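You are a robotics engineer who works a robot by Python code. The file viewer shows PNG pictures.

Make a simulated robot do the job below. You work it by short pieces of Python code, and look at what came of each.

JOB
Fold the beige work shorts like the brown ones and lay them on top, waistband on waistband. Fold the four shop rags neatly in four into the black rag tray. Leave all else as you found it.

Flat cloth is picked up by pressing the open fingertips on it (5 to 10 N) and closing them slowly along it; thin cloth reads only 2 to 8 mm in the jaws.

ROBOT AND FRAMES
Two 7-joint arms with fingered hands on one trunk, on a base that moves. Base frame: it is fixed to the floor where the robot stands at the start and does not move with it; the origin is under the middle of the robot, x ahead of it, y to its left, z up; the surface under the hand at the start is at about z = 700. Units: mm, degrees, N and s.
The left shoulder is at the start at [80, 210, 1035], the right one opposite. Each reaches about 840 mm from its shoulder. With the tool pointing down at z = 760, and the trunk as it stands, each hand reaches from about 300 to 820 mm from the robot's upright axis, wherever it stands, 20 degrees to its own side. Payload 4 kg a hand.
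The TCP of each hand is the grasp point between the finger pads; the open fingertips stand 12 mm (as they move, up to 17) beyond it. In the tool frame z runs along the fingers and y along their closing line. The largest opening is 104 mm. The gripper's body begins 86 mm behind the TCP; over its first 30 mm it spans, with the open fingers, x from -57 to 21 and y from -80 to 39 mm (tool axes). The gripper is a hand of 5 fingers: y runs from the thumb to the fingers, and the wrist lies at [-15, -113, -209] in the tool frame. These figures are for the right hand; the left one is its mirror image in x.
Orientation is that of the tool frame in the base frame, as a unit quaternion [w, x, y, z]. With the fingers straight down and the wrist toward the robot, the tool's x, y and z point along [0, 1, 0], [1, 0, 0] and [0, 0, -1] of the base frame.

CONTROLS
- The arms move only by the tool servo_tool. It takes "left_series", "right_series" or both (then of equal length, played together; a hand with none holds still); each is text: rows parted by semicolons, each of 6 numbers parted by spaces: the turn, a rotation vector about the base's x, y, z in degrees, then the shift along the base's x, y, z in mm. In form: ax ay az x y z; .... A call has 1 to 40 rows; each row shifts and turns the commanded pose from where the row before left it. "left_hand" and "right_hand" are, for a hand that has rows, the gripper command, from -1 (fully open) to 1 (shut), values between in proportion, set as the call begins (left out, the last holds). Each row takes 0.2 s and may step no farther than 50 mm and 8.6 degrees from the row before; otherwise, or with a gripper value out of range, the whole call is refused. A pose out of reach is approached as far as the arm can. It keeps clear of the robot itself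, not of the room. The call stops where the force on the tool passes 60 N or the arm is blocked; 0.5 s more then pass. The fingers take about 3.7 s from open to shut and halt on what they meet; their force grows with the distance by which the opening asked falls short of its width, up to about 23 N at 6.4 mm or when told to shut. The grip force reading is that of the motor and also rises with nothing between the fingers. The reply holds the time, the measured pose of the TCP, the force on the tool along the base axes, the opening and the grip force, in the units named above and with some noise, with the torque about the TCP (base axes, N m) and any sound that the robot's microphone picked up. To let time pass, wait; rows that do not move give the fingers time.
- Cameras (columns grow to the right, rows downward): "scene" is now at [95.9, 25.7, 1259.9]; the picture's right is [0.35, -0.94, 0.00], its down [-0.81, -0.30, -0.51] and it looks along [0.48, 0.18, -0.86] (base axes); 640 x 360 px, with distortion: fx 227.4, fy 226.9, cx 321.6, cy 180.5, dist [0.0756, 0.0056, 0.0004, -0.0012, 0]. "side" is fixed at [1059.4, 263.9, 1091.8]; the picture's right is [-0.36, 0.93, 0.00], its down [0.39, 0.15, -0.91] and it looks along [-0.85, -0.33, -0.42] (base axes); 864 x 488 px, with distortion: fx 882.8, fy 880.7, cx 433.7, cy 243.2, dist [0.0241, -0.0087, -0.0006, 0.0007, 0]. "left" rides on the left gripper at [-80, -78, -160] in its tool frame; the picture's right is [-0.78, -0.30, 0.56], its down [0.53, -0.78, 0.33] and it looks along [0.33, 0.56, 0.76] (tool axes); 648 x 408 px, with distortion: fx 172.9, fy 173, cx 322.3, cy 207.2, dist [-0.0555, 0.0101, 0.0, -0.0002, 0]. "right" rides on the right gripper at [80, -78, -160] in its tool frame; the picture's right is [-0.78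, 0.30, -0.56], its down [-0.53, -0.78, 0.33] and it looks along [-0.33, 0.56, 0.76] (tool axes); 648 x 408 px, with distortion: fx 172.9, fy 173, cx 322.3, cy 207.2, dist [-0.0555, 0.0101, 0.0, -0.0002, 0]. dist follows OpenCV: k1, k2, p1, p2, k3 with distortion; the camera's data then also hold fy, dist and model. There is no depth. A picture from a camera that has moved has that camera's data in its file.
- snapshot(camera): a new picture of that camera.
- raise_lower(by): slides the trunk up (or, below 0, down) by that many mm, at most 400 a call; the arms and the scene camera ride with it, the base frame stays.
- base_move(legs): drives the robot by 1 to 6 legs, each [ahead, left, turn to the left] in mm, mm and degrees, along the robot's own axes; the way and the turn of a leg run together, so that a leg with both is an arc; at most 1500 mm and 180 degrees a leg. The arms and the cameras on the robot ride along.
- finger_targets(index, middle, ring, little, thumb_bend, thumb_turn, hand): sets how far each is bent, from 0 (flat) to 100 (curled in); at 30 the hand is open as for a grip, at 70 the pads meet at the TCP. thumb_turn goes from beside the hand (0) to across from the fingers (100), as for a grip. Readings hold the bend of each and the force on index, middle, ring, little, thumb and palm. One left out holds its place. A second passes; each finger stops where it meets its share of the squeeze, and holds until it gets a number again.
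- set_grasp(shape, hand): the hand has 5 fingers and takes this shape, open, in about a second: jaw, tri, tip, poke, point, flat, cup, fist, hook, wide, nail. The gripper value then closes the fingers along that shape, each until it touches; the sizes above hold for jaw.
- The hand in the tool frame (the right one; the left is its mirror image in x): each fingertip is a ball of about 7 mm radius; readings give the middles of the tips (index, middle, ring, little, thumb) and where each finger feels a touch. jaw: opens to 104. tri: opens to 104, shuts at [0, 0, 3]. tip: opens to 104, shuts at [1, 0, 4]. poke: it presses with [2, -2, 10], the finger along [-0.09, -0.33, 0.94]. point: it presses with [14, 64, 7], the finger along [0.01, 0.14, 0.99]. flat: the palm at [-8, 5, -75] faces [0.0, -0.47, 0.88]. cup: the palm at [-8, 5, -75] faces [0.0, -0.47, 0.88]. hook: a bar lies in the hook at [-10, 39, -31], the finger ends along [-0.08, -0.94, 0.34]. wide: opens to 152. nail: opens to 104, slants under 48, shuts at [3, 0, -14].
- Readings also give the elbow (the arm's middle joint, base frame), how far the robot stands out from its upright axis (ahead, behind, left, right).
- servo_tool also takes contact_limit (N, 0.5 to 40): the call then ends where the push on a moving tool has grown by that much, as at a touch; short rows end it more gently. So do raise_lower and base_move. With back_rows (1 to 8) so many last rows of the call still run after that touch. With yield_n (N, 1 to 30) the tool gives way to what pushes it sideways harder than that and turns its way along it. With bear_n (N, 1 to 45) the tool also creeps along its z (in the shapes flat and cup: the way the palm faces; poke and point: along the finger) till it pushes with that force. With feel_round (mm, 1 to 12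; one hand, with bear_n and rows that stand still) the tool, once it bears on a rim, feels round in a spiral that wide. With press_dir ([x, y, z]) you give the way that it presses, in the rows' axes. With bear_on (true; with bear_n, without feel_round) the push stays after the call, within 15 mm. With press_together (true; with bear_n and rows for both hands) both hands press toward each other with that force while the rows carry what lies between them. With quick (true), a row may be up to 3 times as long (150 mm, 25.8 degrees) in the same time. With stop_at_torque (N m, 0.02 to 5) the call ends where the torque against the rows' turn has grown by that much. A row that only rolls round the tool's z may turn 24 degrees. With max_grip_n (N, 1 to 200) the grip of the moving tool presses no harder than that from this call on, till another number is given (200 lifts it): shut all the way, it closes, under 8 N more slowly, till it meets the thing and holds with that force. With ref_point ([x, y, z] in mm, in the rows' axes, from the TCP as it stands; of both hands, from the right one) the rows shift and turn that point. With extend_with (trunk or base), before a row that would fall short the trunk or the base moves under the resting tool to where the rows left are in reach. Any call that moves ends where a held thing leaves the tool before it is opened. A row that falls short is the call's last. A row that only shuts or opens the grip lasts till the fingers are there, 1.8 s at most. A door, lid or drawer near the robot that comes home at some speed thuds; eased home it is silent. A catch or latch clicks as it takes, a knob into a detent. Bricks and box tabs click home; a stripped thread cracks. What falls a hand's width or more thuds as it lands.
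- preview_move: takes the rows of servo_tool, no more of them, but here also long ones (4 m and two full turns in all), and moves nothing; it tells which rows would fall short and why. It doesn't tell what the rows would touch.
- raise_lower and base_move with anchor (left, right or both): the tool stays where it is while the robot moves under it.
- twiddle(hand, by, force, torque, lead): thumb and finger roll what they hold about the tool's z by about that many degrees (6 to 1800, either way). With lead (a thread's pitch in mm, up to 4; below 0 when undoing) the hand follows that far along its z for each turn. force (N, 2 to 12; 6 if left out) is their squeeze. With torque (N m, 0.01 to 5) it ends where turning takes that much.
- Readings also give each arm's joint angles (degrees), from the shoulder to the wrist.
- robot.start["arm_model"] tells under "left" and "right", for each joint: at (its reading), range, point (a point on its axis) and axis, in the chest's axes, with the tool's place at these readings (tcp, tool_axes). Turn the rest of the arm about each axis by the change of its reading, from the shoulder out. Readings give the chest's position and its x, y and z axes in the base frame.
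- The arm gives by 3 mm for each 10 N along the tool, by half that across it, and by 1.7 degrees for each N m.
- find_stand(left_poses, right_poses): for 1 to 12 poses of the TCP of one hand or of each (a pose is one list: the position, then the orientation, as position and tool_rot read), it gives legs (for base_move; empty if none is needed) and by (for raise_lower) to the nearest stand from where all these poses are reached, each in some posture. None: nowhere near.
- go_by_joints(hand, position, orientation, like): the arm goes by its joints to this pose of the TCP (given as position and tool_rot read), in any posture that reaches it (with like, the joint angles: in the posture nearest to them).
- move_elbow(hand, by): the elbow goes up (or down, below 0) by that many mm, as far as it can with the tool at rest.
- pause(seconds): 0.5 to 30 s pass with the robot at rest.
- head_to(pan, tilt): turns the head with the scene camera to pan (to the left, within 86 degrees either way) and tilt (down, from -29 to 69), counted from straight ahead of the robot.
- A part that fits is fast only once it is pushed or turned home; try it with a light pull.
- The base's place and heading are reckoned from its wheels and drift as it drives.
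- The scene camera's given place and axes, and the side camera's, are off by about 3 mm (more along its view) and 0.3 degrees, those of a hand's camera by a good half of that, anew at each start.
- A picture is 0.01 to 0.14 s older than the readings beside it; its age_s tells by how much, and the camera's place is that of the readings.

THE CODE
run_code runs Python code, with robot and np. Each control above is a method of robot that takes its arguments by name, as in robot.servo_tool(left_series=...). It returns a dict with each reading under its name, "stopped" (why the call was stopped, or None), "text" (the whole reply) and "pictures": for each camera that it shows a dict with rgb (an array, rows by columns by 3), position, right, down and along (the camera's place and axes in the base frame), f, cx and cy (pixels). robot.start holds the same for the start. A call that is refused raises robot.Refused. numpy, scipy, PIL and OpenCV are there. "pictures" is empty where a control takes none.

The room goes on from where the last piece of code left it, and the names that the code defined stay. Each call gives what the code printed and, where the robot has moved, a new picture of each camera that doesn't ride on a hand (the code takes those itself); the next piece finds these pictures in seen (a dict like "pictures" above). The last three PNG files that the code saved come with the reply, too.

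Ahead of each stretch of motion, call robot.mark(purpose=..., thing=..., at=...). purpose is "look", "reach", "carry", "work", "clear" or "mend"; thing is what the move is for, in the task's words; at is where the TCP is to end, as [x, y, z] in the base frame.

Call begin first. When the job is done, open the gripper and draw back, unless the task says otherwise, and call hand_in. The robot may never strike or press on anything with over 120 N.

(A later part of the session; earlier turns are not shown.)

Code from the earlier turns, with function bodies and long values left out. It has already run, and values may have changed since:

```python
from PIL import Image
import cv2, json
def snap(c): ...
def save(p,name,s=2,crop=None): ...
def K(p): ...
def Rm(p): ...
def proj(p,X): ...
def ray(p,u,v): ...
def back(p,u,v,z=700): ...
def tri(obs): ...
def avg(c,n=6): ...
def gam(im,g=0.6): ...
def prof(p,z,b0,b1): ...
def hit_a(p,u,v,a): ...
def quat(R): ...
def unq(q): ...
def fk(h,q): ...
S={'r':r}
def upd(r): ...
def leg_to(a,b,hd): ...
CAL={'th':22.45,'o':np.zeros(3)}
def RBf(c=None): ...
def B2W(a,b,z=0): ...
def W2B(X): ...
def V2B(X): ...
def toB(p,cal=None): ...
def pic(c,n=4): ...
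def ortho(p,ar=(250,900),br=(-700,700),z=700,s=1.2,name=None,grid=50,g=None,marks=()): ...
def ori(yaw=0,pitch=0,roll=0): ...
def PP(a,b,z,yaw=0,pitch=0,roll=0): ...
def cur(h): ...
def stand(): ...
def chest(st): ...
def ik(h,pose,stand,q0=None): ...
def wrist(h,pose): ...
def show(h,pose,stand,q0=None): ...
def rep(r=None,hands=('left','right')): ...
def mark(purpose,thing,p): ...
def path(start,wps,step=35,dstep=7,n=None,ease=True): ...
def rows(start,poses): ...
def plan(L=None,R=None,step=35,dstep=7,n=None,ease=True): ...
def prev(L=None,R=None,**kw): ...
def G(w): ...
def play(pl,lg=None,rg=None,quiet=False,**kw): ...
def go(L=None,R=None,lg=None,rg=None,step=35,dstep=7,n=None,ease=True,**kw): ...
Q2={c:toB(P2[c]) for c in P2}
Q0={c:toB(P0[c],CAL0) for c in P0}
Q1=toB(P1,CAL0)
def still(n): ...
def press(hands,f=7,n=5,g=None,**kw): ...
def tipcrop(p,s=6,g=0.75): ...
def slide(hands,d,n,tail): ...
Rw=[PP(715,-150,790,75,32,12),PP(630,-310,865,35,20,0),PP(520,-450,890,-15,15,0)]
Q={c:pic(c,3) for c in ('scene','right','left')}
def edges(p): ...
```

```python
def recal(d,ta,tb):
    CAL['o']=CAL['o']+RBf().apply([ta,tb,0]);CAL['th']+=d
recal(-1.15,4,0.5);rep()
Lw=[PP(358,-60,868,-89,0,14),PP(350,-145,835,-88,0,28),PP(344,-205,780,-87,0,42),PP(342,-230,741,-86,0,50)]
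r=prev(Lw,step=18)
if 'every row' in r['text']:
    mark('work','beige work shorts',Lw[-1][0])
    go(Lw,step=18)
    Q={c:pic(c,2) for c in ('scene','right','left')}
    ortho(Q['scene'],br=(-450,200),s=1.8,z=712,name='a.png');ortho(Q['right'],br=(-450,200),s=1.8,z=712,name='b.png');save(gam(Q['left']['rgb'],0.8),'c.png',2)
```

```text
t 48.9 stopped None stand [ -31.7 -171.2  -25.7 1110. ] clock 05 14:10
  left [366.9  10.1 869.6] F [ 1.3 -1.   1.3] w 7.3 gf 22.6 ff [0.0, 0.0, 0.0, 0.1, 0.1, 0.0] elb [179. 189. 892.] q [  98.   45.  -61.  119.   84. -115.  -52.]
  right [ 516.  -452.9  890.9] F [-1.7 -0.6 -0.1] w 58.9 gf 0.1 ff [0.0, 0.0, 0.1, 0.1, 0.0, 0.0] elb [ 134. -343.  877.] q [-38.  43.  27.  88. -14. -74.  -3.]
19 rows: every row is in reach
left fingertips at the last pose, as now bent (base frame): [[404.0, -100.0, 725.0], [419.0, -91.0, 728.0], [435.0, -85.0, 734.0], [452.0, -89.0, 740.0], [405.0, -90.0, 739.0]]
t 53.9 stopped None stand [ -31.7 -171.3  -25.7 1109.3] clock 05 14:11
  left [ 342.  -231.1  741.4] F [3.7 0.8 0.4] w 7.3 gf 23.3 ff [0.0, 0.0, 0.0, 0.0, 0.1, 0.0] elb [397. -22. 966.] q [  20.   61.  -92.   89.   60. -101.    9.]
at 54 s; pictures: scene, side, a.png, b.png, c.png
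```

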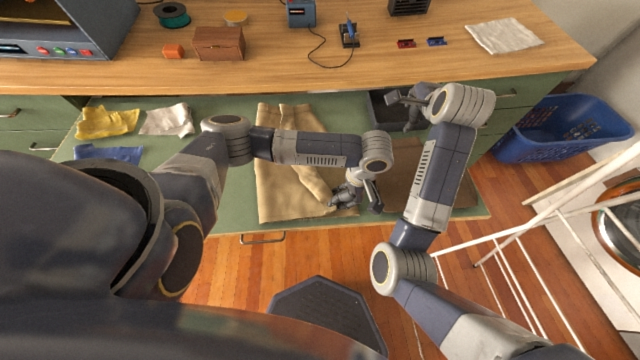

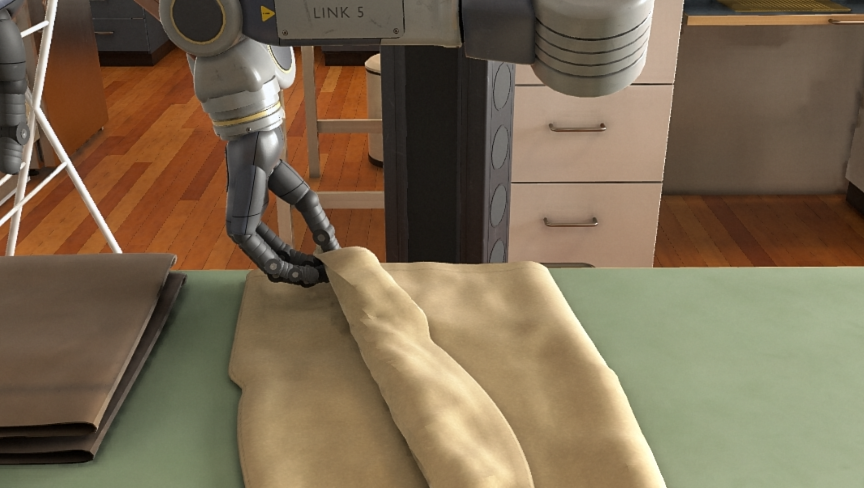

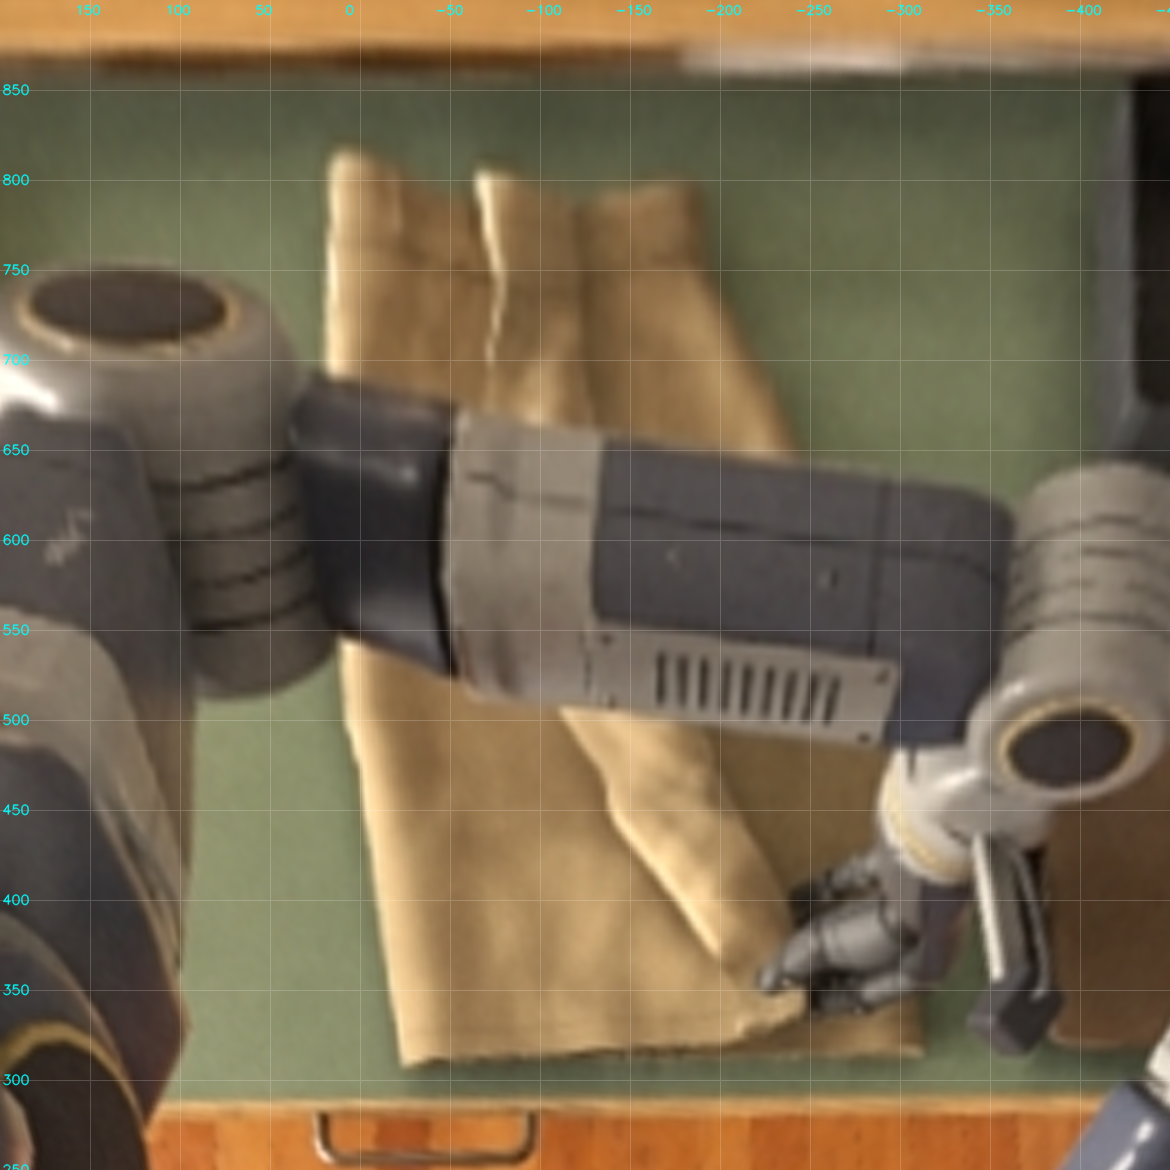

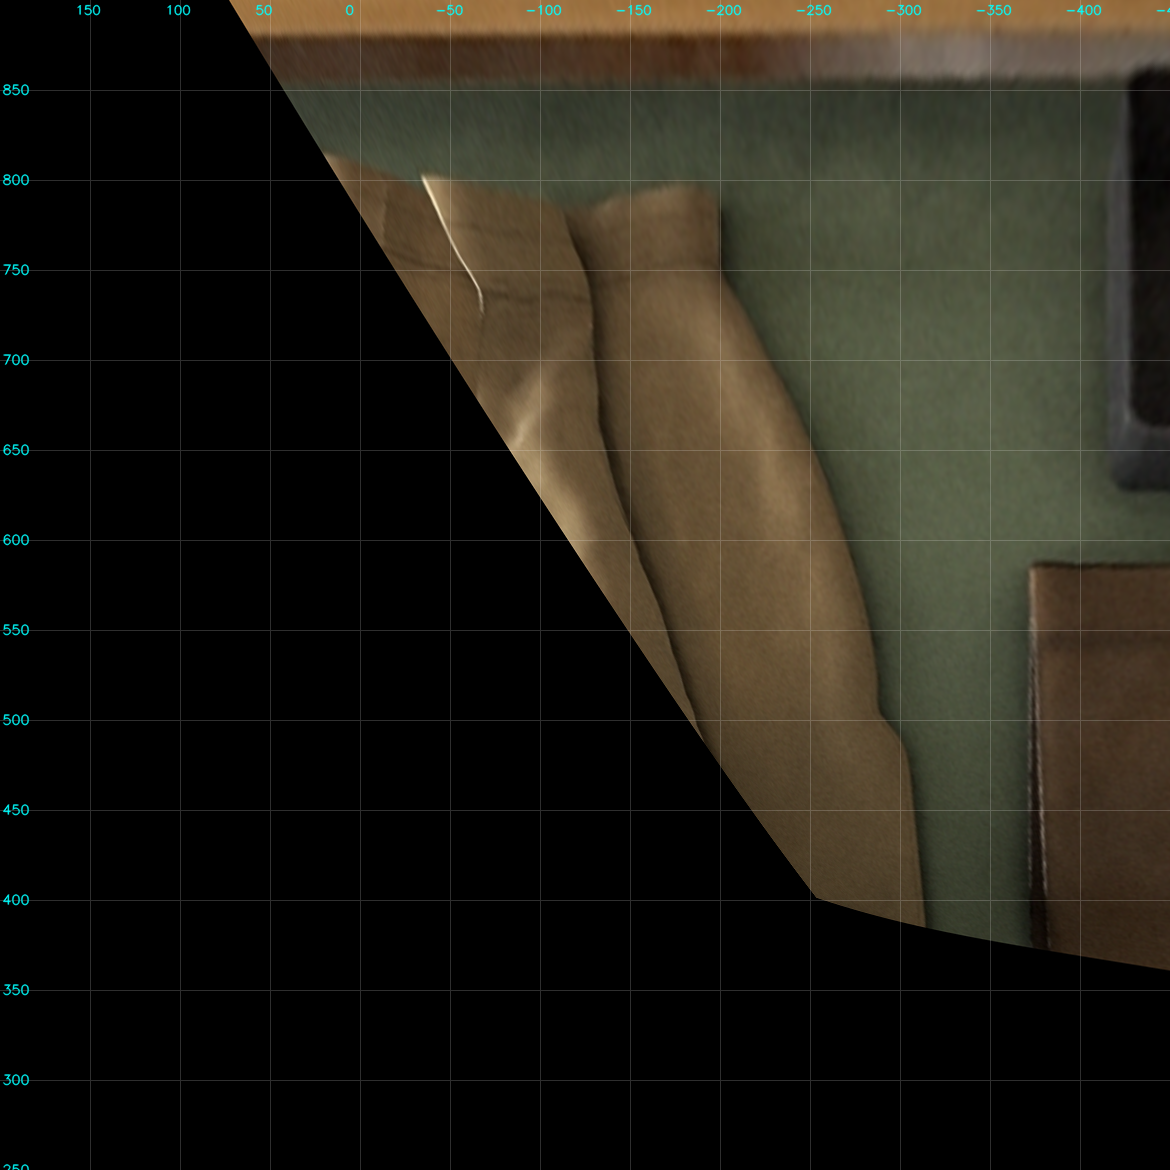

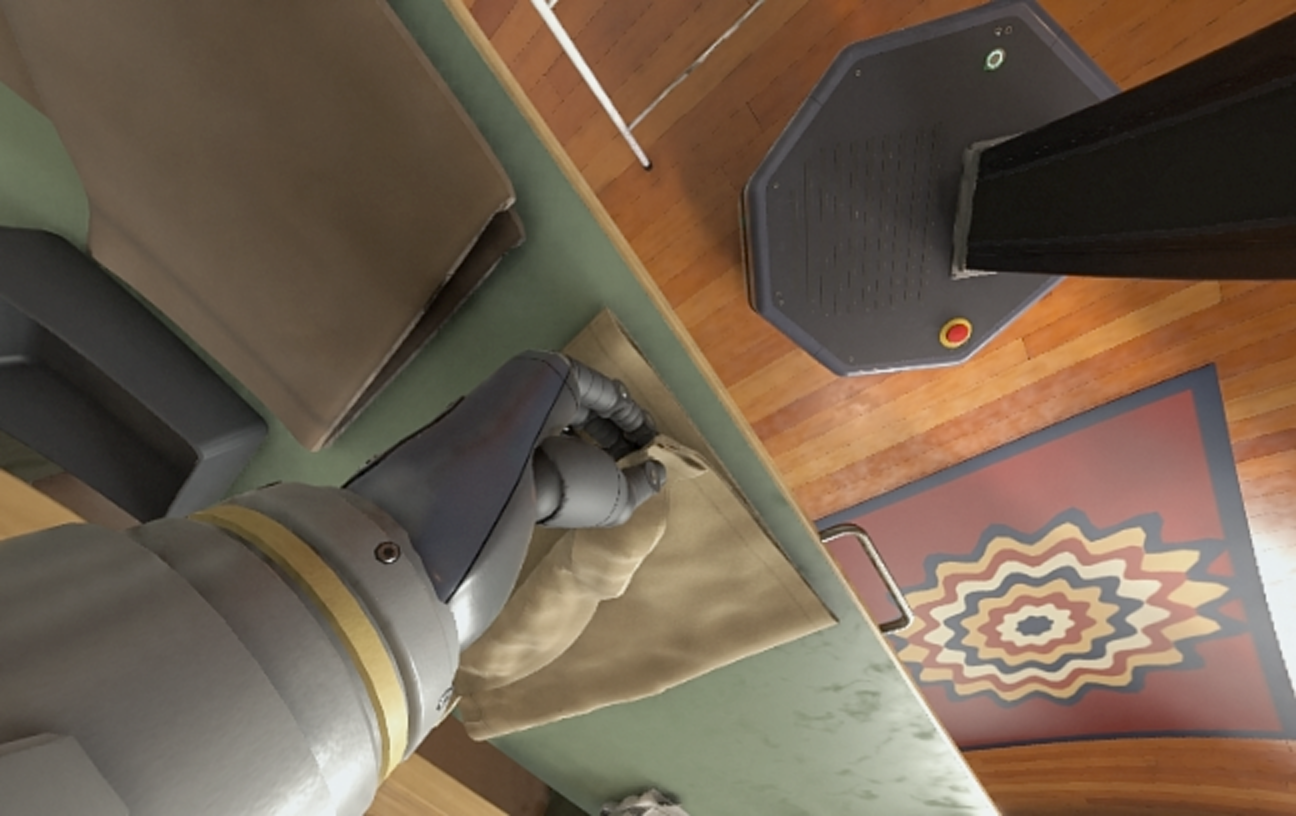

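```python
go([PP(343,-241,740,-86,0,50)],n=3,quiet=True)
mark('clear','beige work shorts',(345,-310,748))
go([PP(343,-246,742,-86,0,46),PP(344,-270,742,-86,0,36),PP(345,-310,748,-86,0,22)],lg=G(26),n=12)
Q={c:pic(c,2) for c in ('scene','right','left')}
ortho(Q['scene'],br=(-450,200),s=1.8,z=712,name='a.png');save(gam(Q['right']['rgb'],0.7),'b.png',2);save(gam(Q['left']['rgb'],0.8),'c.png',2)
```

```text
t 57.9 stopped None stand [ -31.7 -171.3  -25.7 1109.4] clock 05 14:12
  left [ 345.2 -310.4  748.3] F [2.2 2.  0.1] w 25.4 gf 0.0 ff [0.0, 0.1, 0.1, 0.0, 0.1, 0.1] elb [381.  12. 943.] q [ 27.  56. -87.  97.  54. -82.   6.]
at 58 s; pictures: scene, side, a.png, b.png, c.png
```

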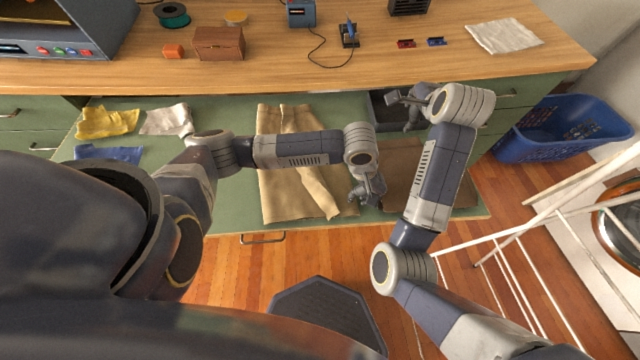

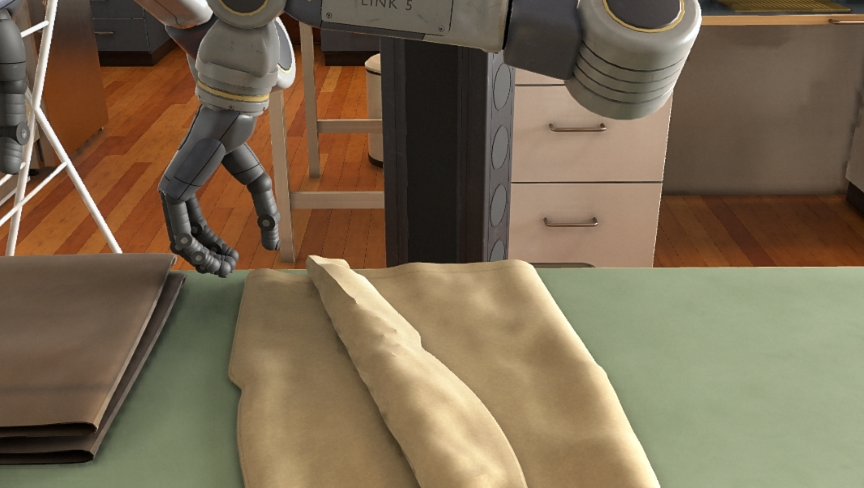

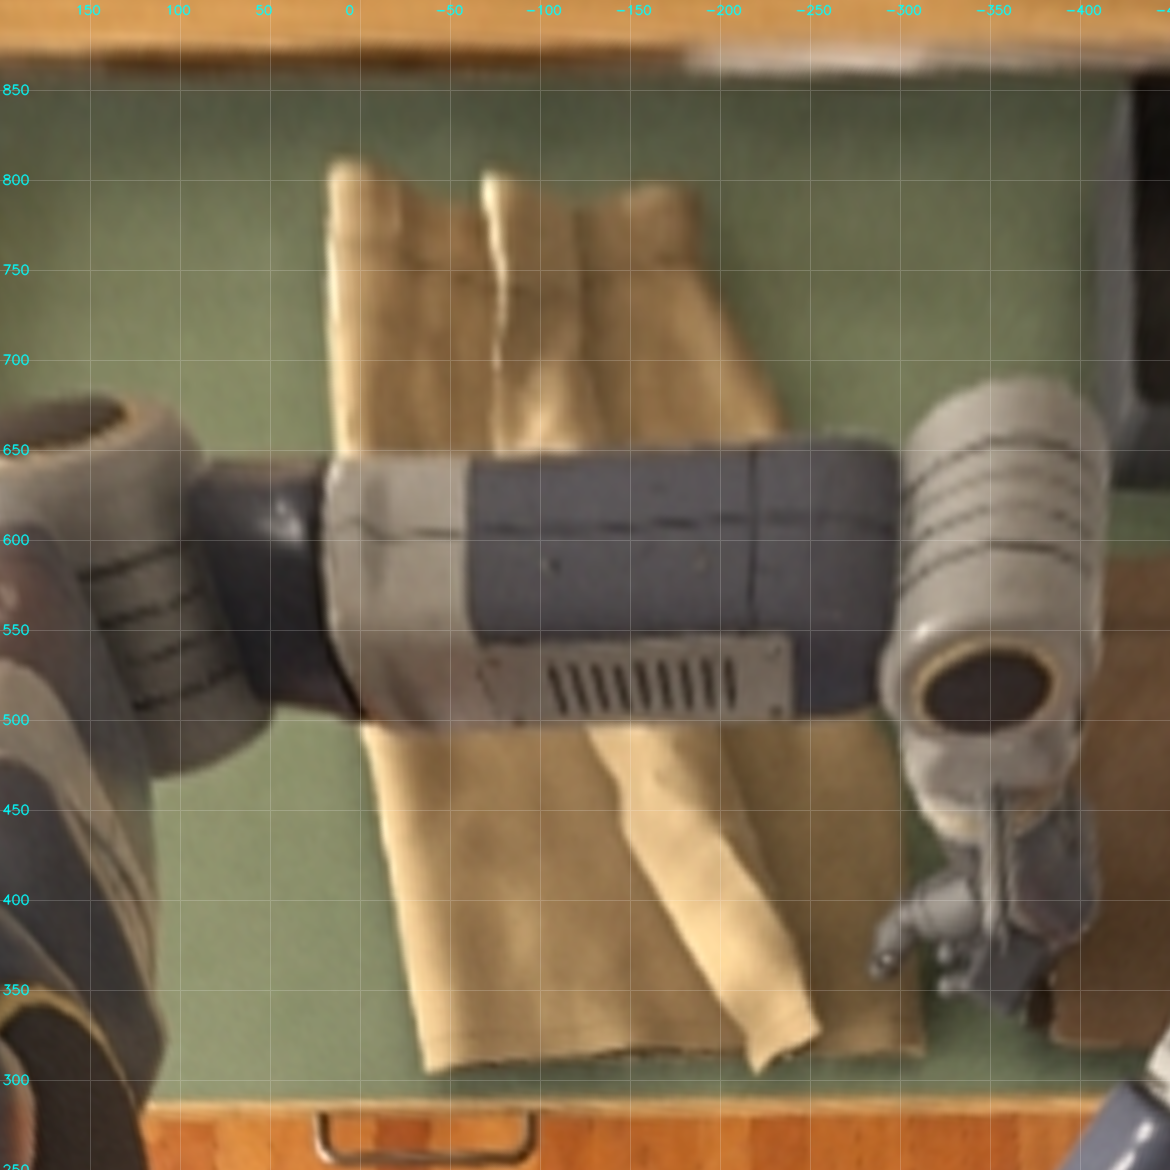

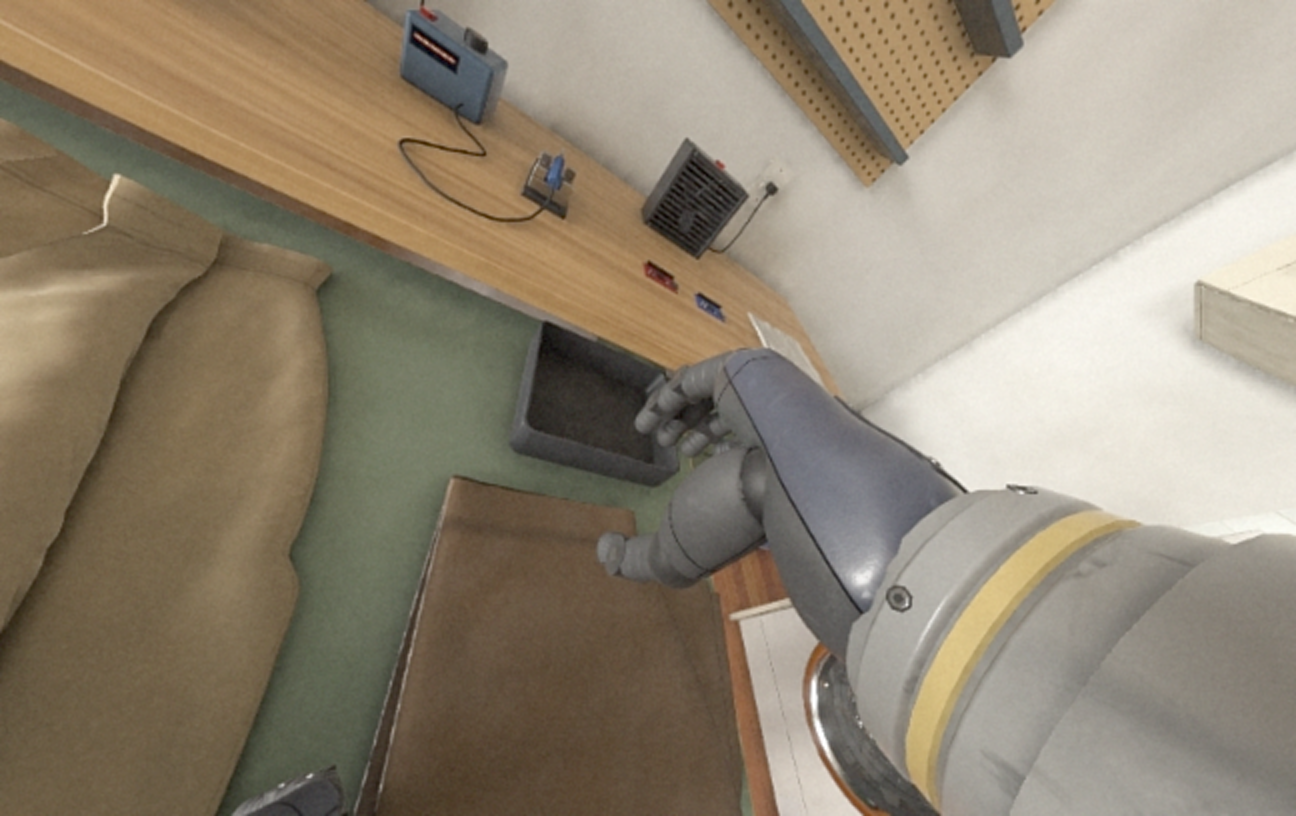

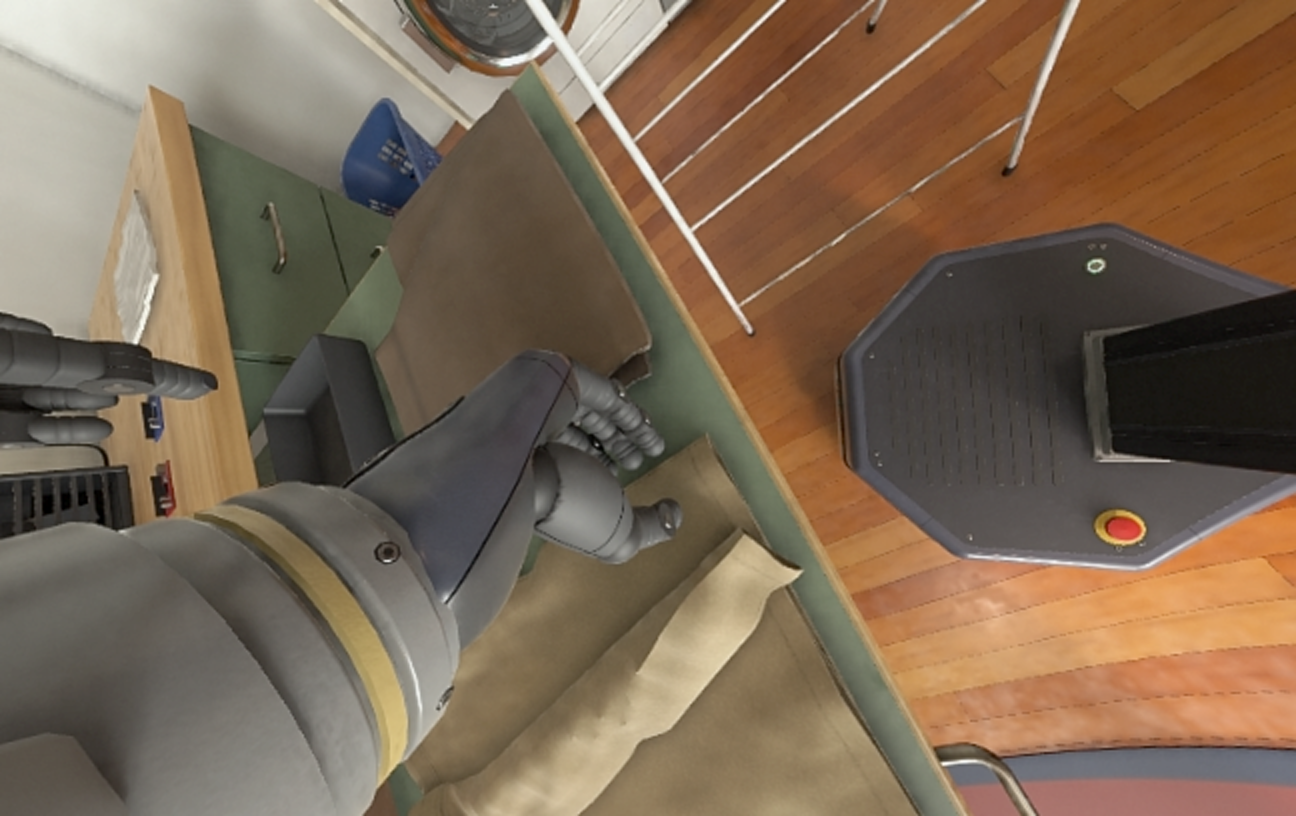

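```python
Q['side']=pic('side')
Image.fromarray(np.hstack([ortho(Q['side'],ar=(280,660),br=(-350,60),s=2,z=z) for z in (712,)]+[ortho(Q['scene'],ar=(280,660),br=(-350,60),s=2,z=712)])).save('a.png')
save(Q['side'],'b.png',3,(200,230,700,488))
```

```text
at 58 s; pictures: a.png, b.png
```

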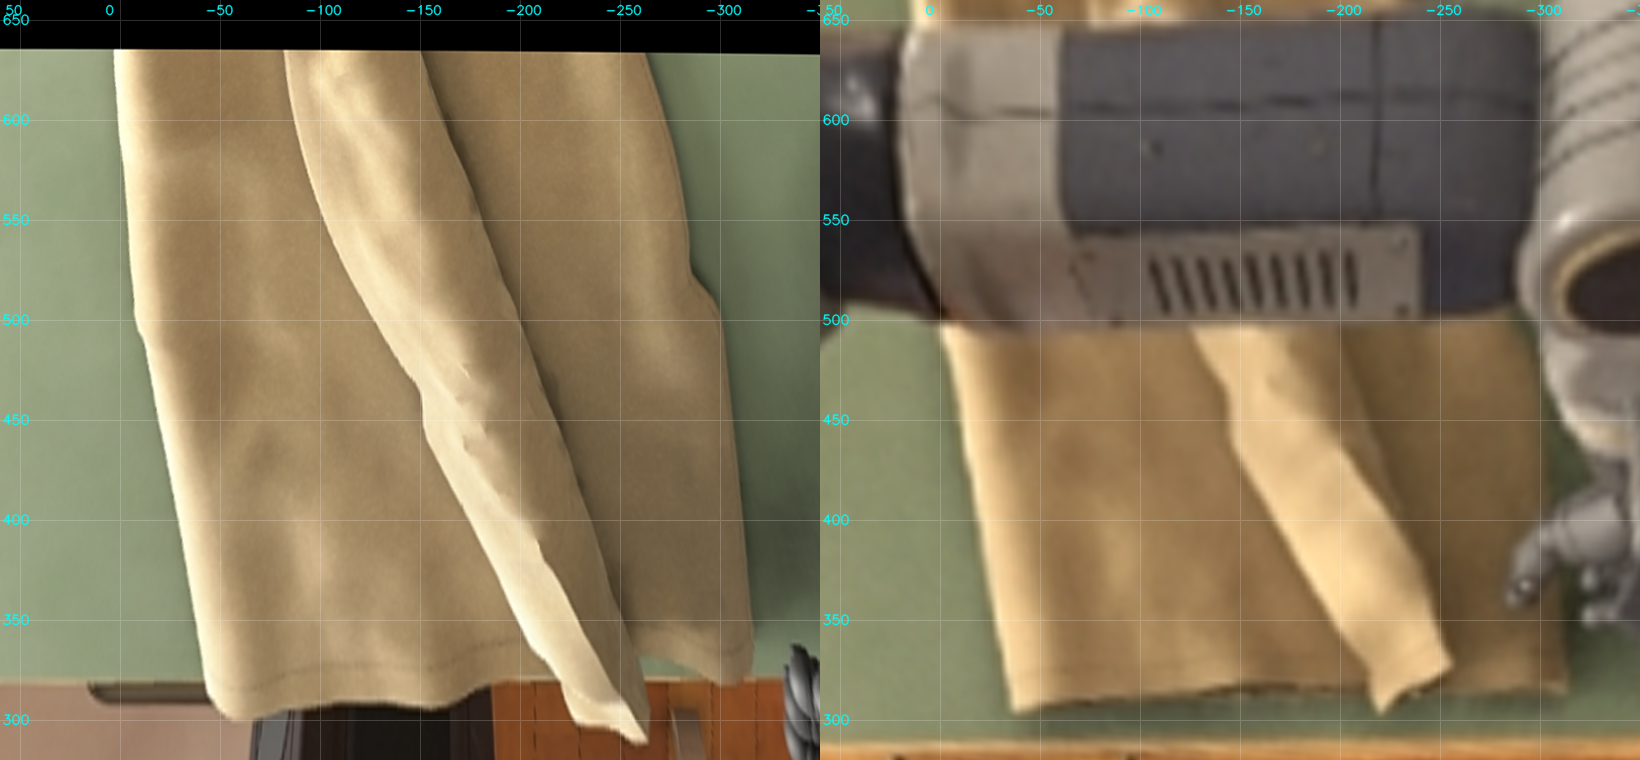

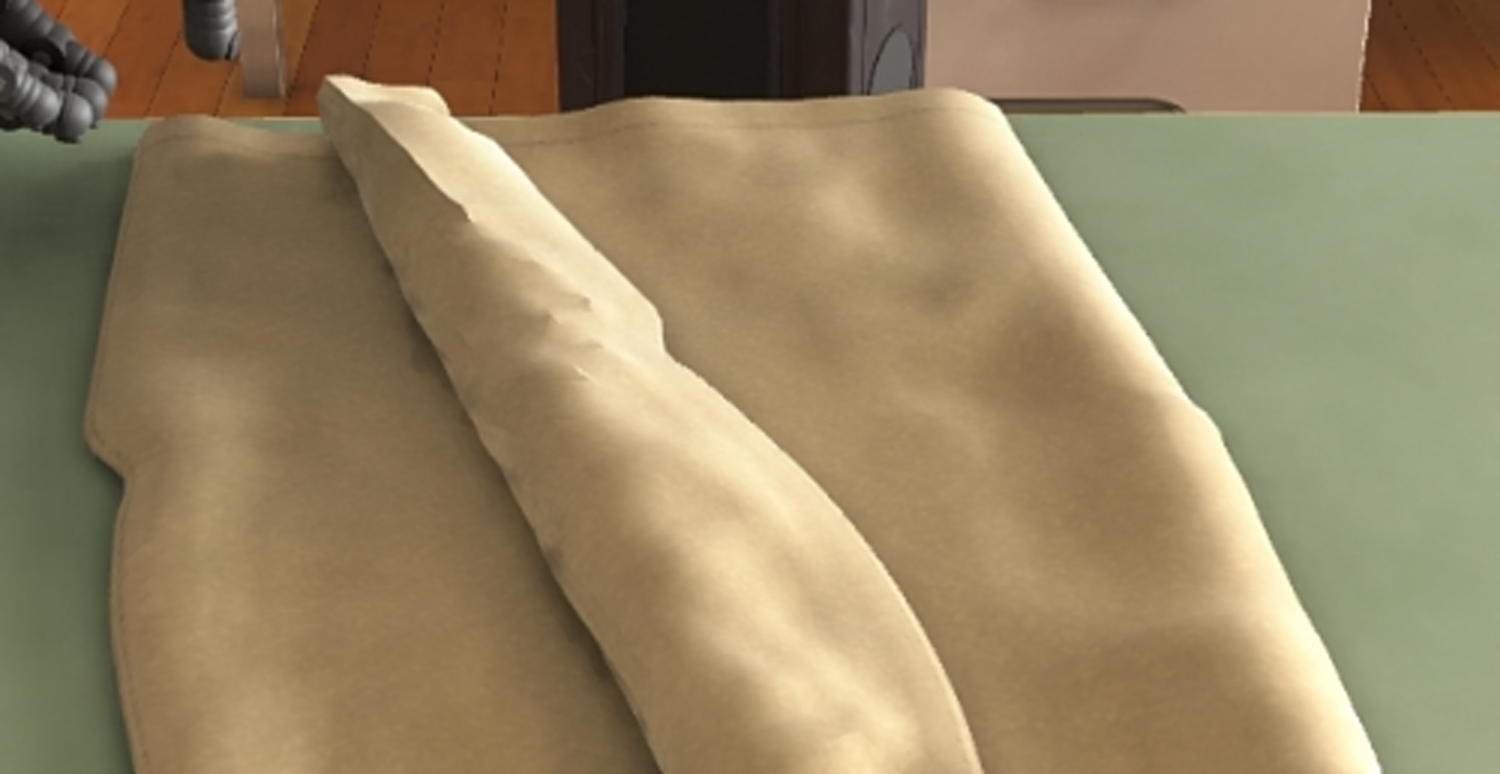

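```python
Lw1=[PP(390,-250,790,-60,0,10),PP(510,-100,780,0),PP(543,-68,745,20),PP(545,-70,722,20)]
Lw2=[PP(575,-150,722,20),PP(598,-212,724,20),PP(618,-265,732,20)]
r=prev(Lw1+Lw2,step=30)
if 'every row' in r['text']:
    mark('mend','beige work shorts',Lw2[-1][0])
    go(Lw1,step=35,lg=-1)
    go(Lw2[:1],step=12,ease=False)
    Q={c:pic(c,2) for c in ('left',)}
    save(gam(Q['left']['rgb'],0.8),'c.png',2)
```

```text
27 rows: every row is in reach
left fingertips at the last pose, as now bent (base frame): [[694.0, -11.0, 728.0], [683.0, 1.0, 728.0], [672.0, 15.0, 732.0], [663.0, 26.0, 744.0], [659.0, -34.0, 729.0]]
t 62.2 stopped None stand [ -31.7 -171.3  -25.7 1109.2] clock 05 14:13
  left [545.  -69.3 721.1] F [-0.2 -0.5  2.2] w 96.7 gf 0.2 ff [0.1, 0.0, 0.1, 0.0, 0.0, 0.0] elb [240. 131. 868.] q [ 72.  37. -88. 100.   3. -84.  66.]
t 64.3 stopped None stand [ -31.7 -171.3  -25.7 1110.1] clock 05 14:14
  left [ 575.4 -150.2  722.3] F [0.2 1.2 1.7] w 96.7 gf 0.1 ff [0.1, 0.0, 0.0, 0.0, 0.1, 0.1] elb [308.  78. 884.] q [ 48.  42. -77.  87.   5. -87.  76.]
at 64 s; pictures: scene, side, c.png
```

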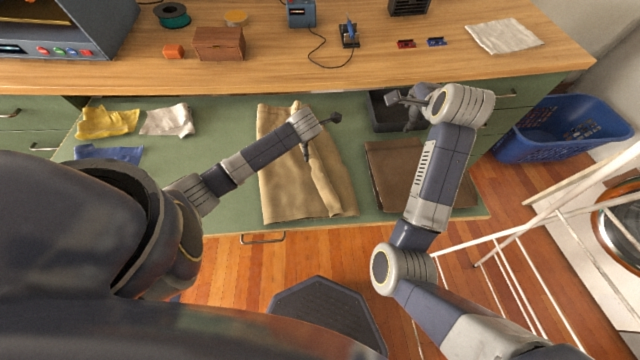

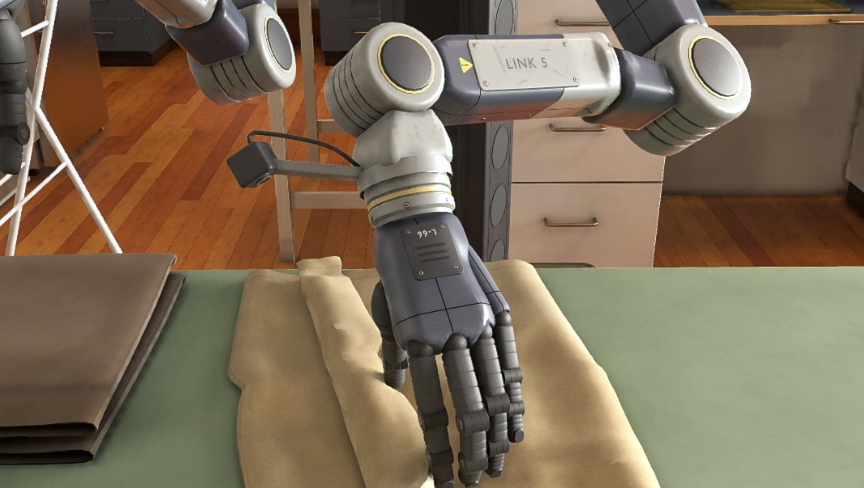

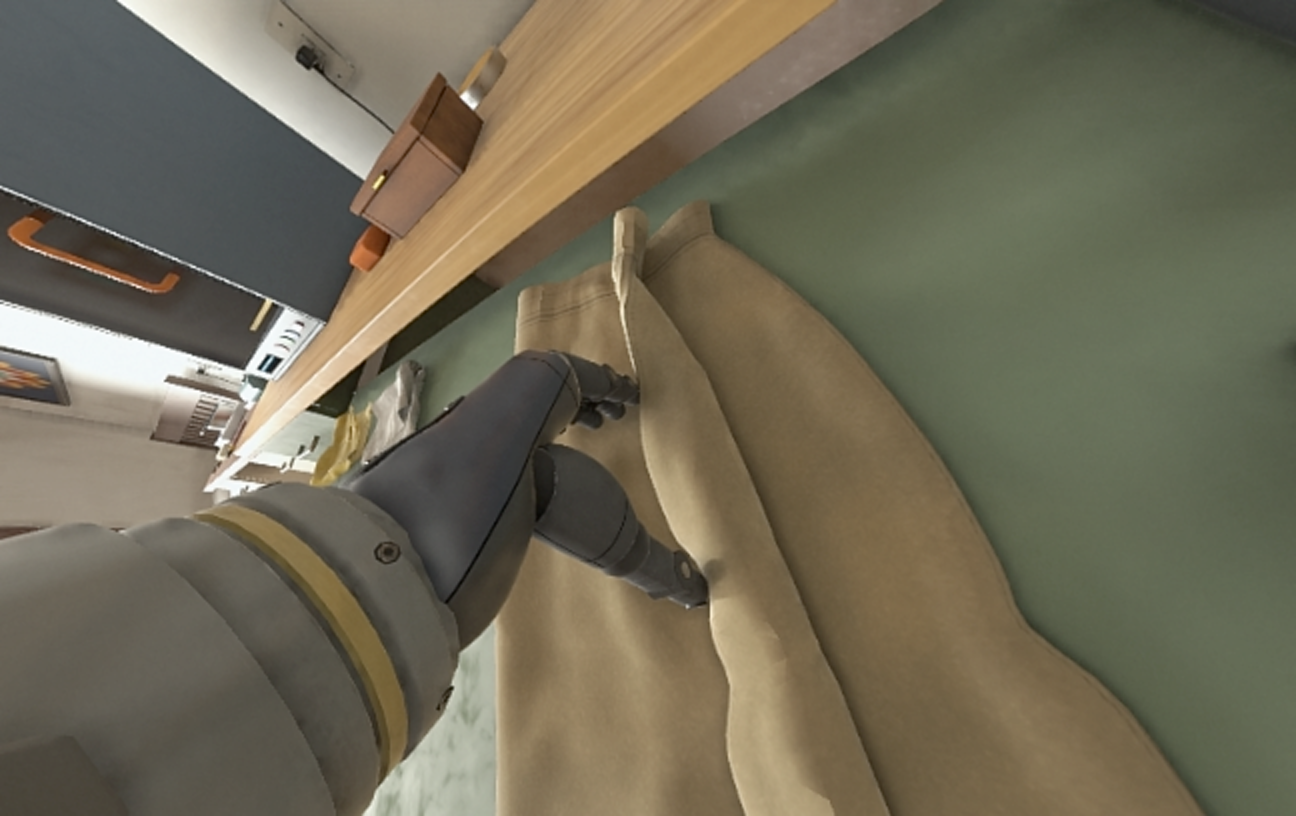

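```python
go([PP(594,-200,725,20),PP(608,-238,730,20),PP(620,-272,742,20)],step=12,ease=False)
Q={c:pic(c,2) for c in ('left','scene')}
save(gam(Q['left']['rgb'],0.8),'c.png',2);ortho(Q['scene'],br=(-450,200),s=1.8,z=712,name='a.png');
```

```text
t 69.8 stopped None stand [ -31.7 -171.3  -25.7 1110.5] clock 05 14:15
  left [ 619.6 -271.4  741.6] F [0.7 1.  0.6] w 96.7 gf 0.1 ff [0.0, 0.0, 0.0, 0.1, 0.0, 0.1] elb [373. -26. 931.] q [ 18.  55. -66.  62.  12. -86.  82.]
at 70 s; pictures: scene, side, c.png, a.png
```

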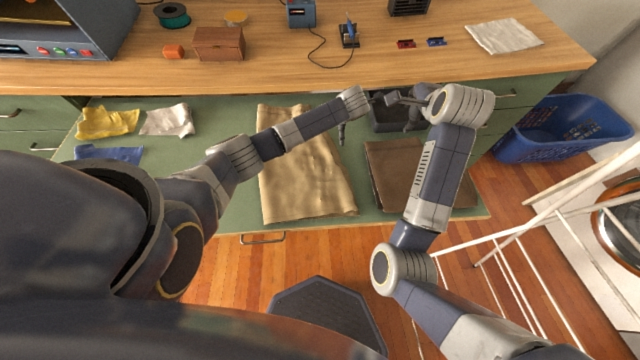

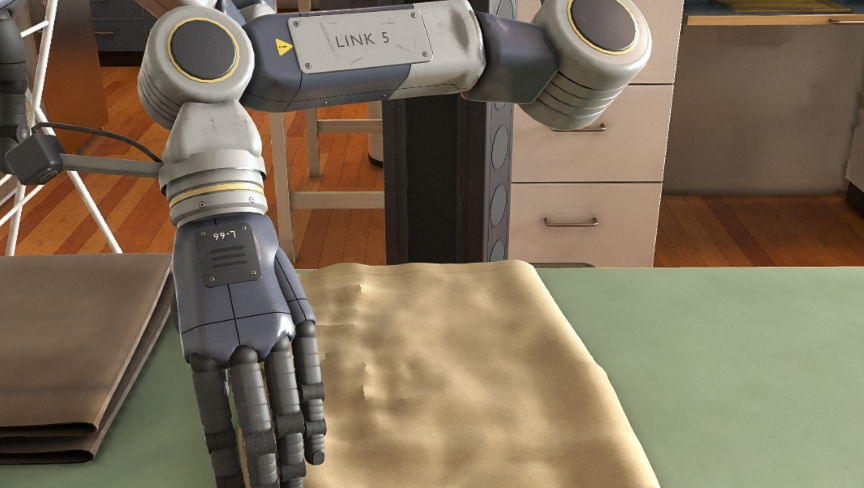

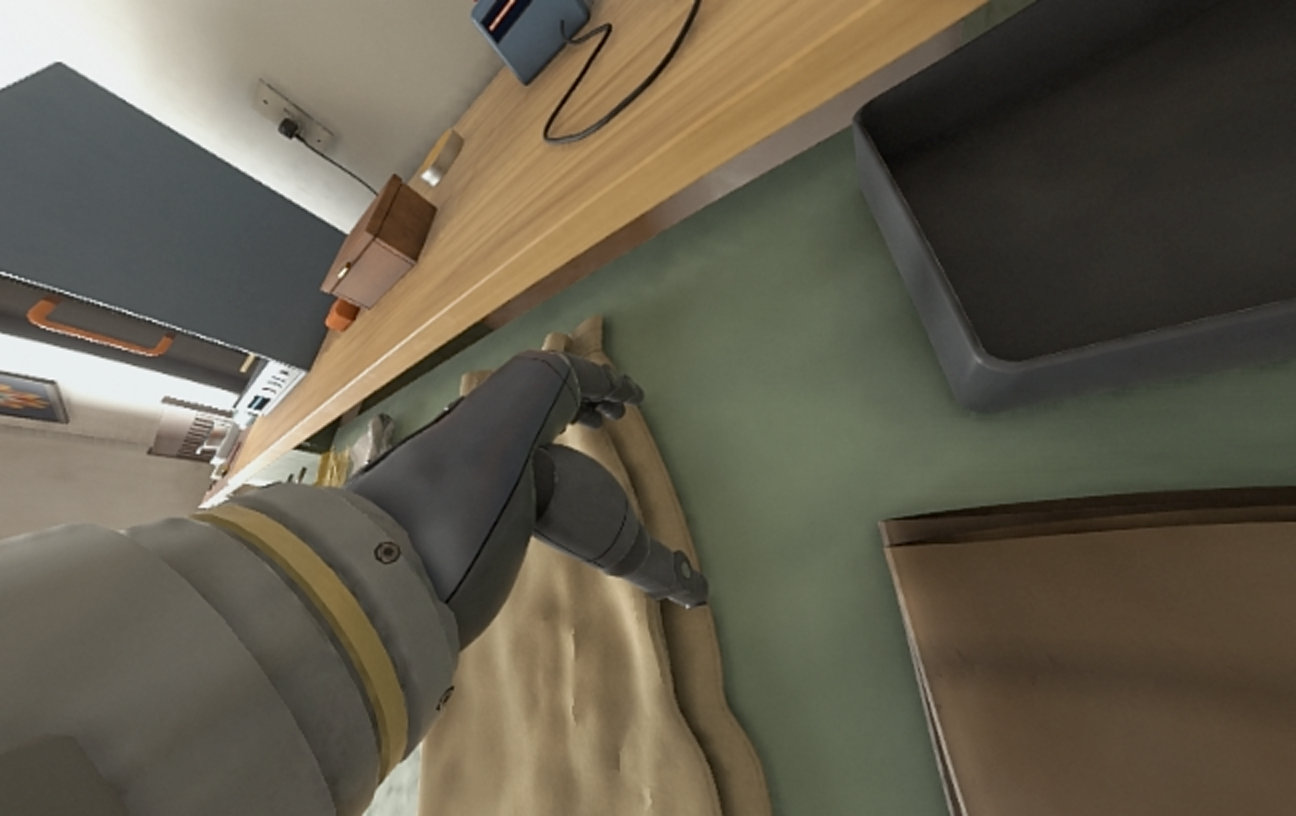

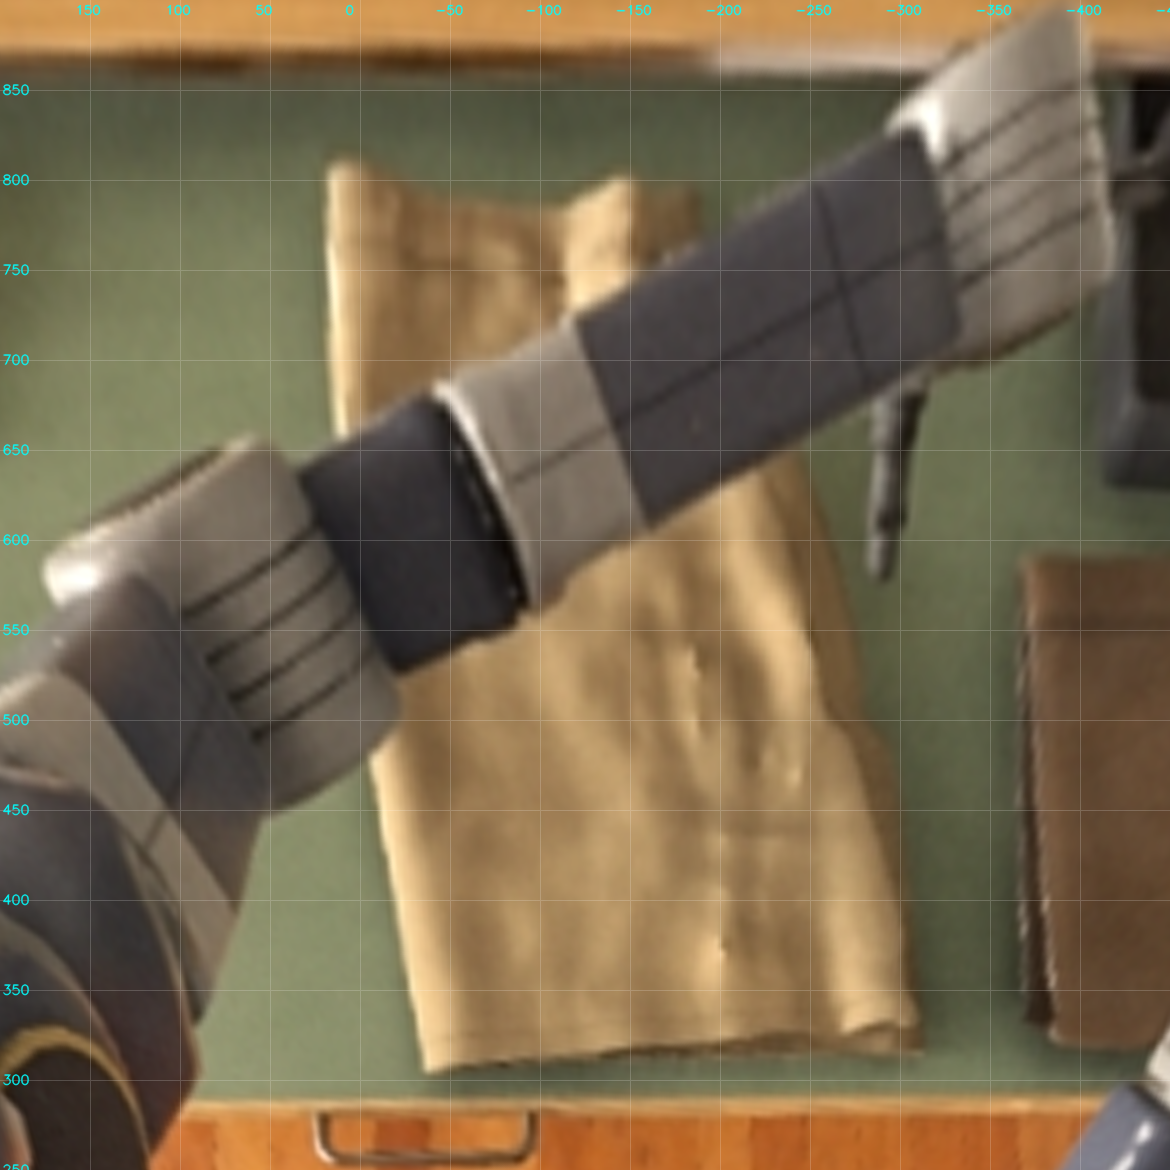

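```python
Q={c:pic(c,4) for c in ('left','scene','right')}
save(gam(Q['left']['rgb'],0.7),'a.png',9,(215,140,335,230))
save(gam(Q['right']['rgb'],0.7),'b.png',4,(0,40,260,300))
save(Q['scene'],'c.png',12,(245,90,335,150))
```

```text
at 72 s; pictures: a.png, b.png, c.png
```

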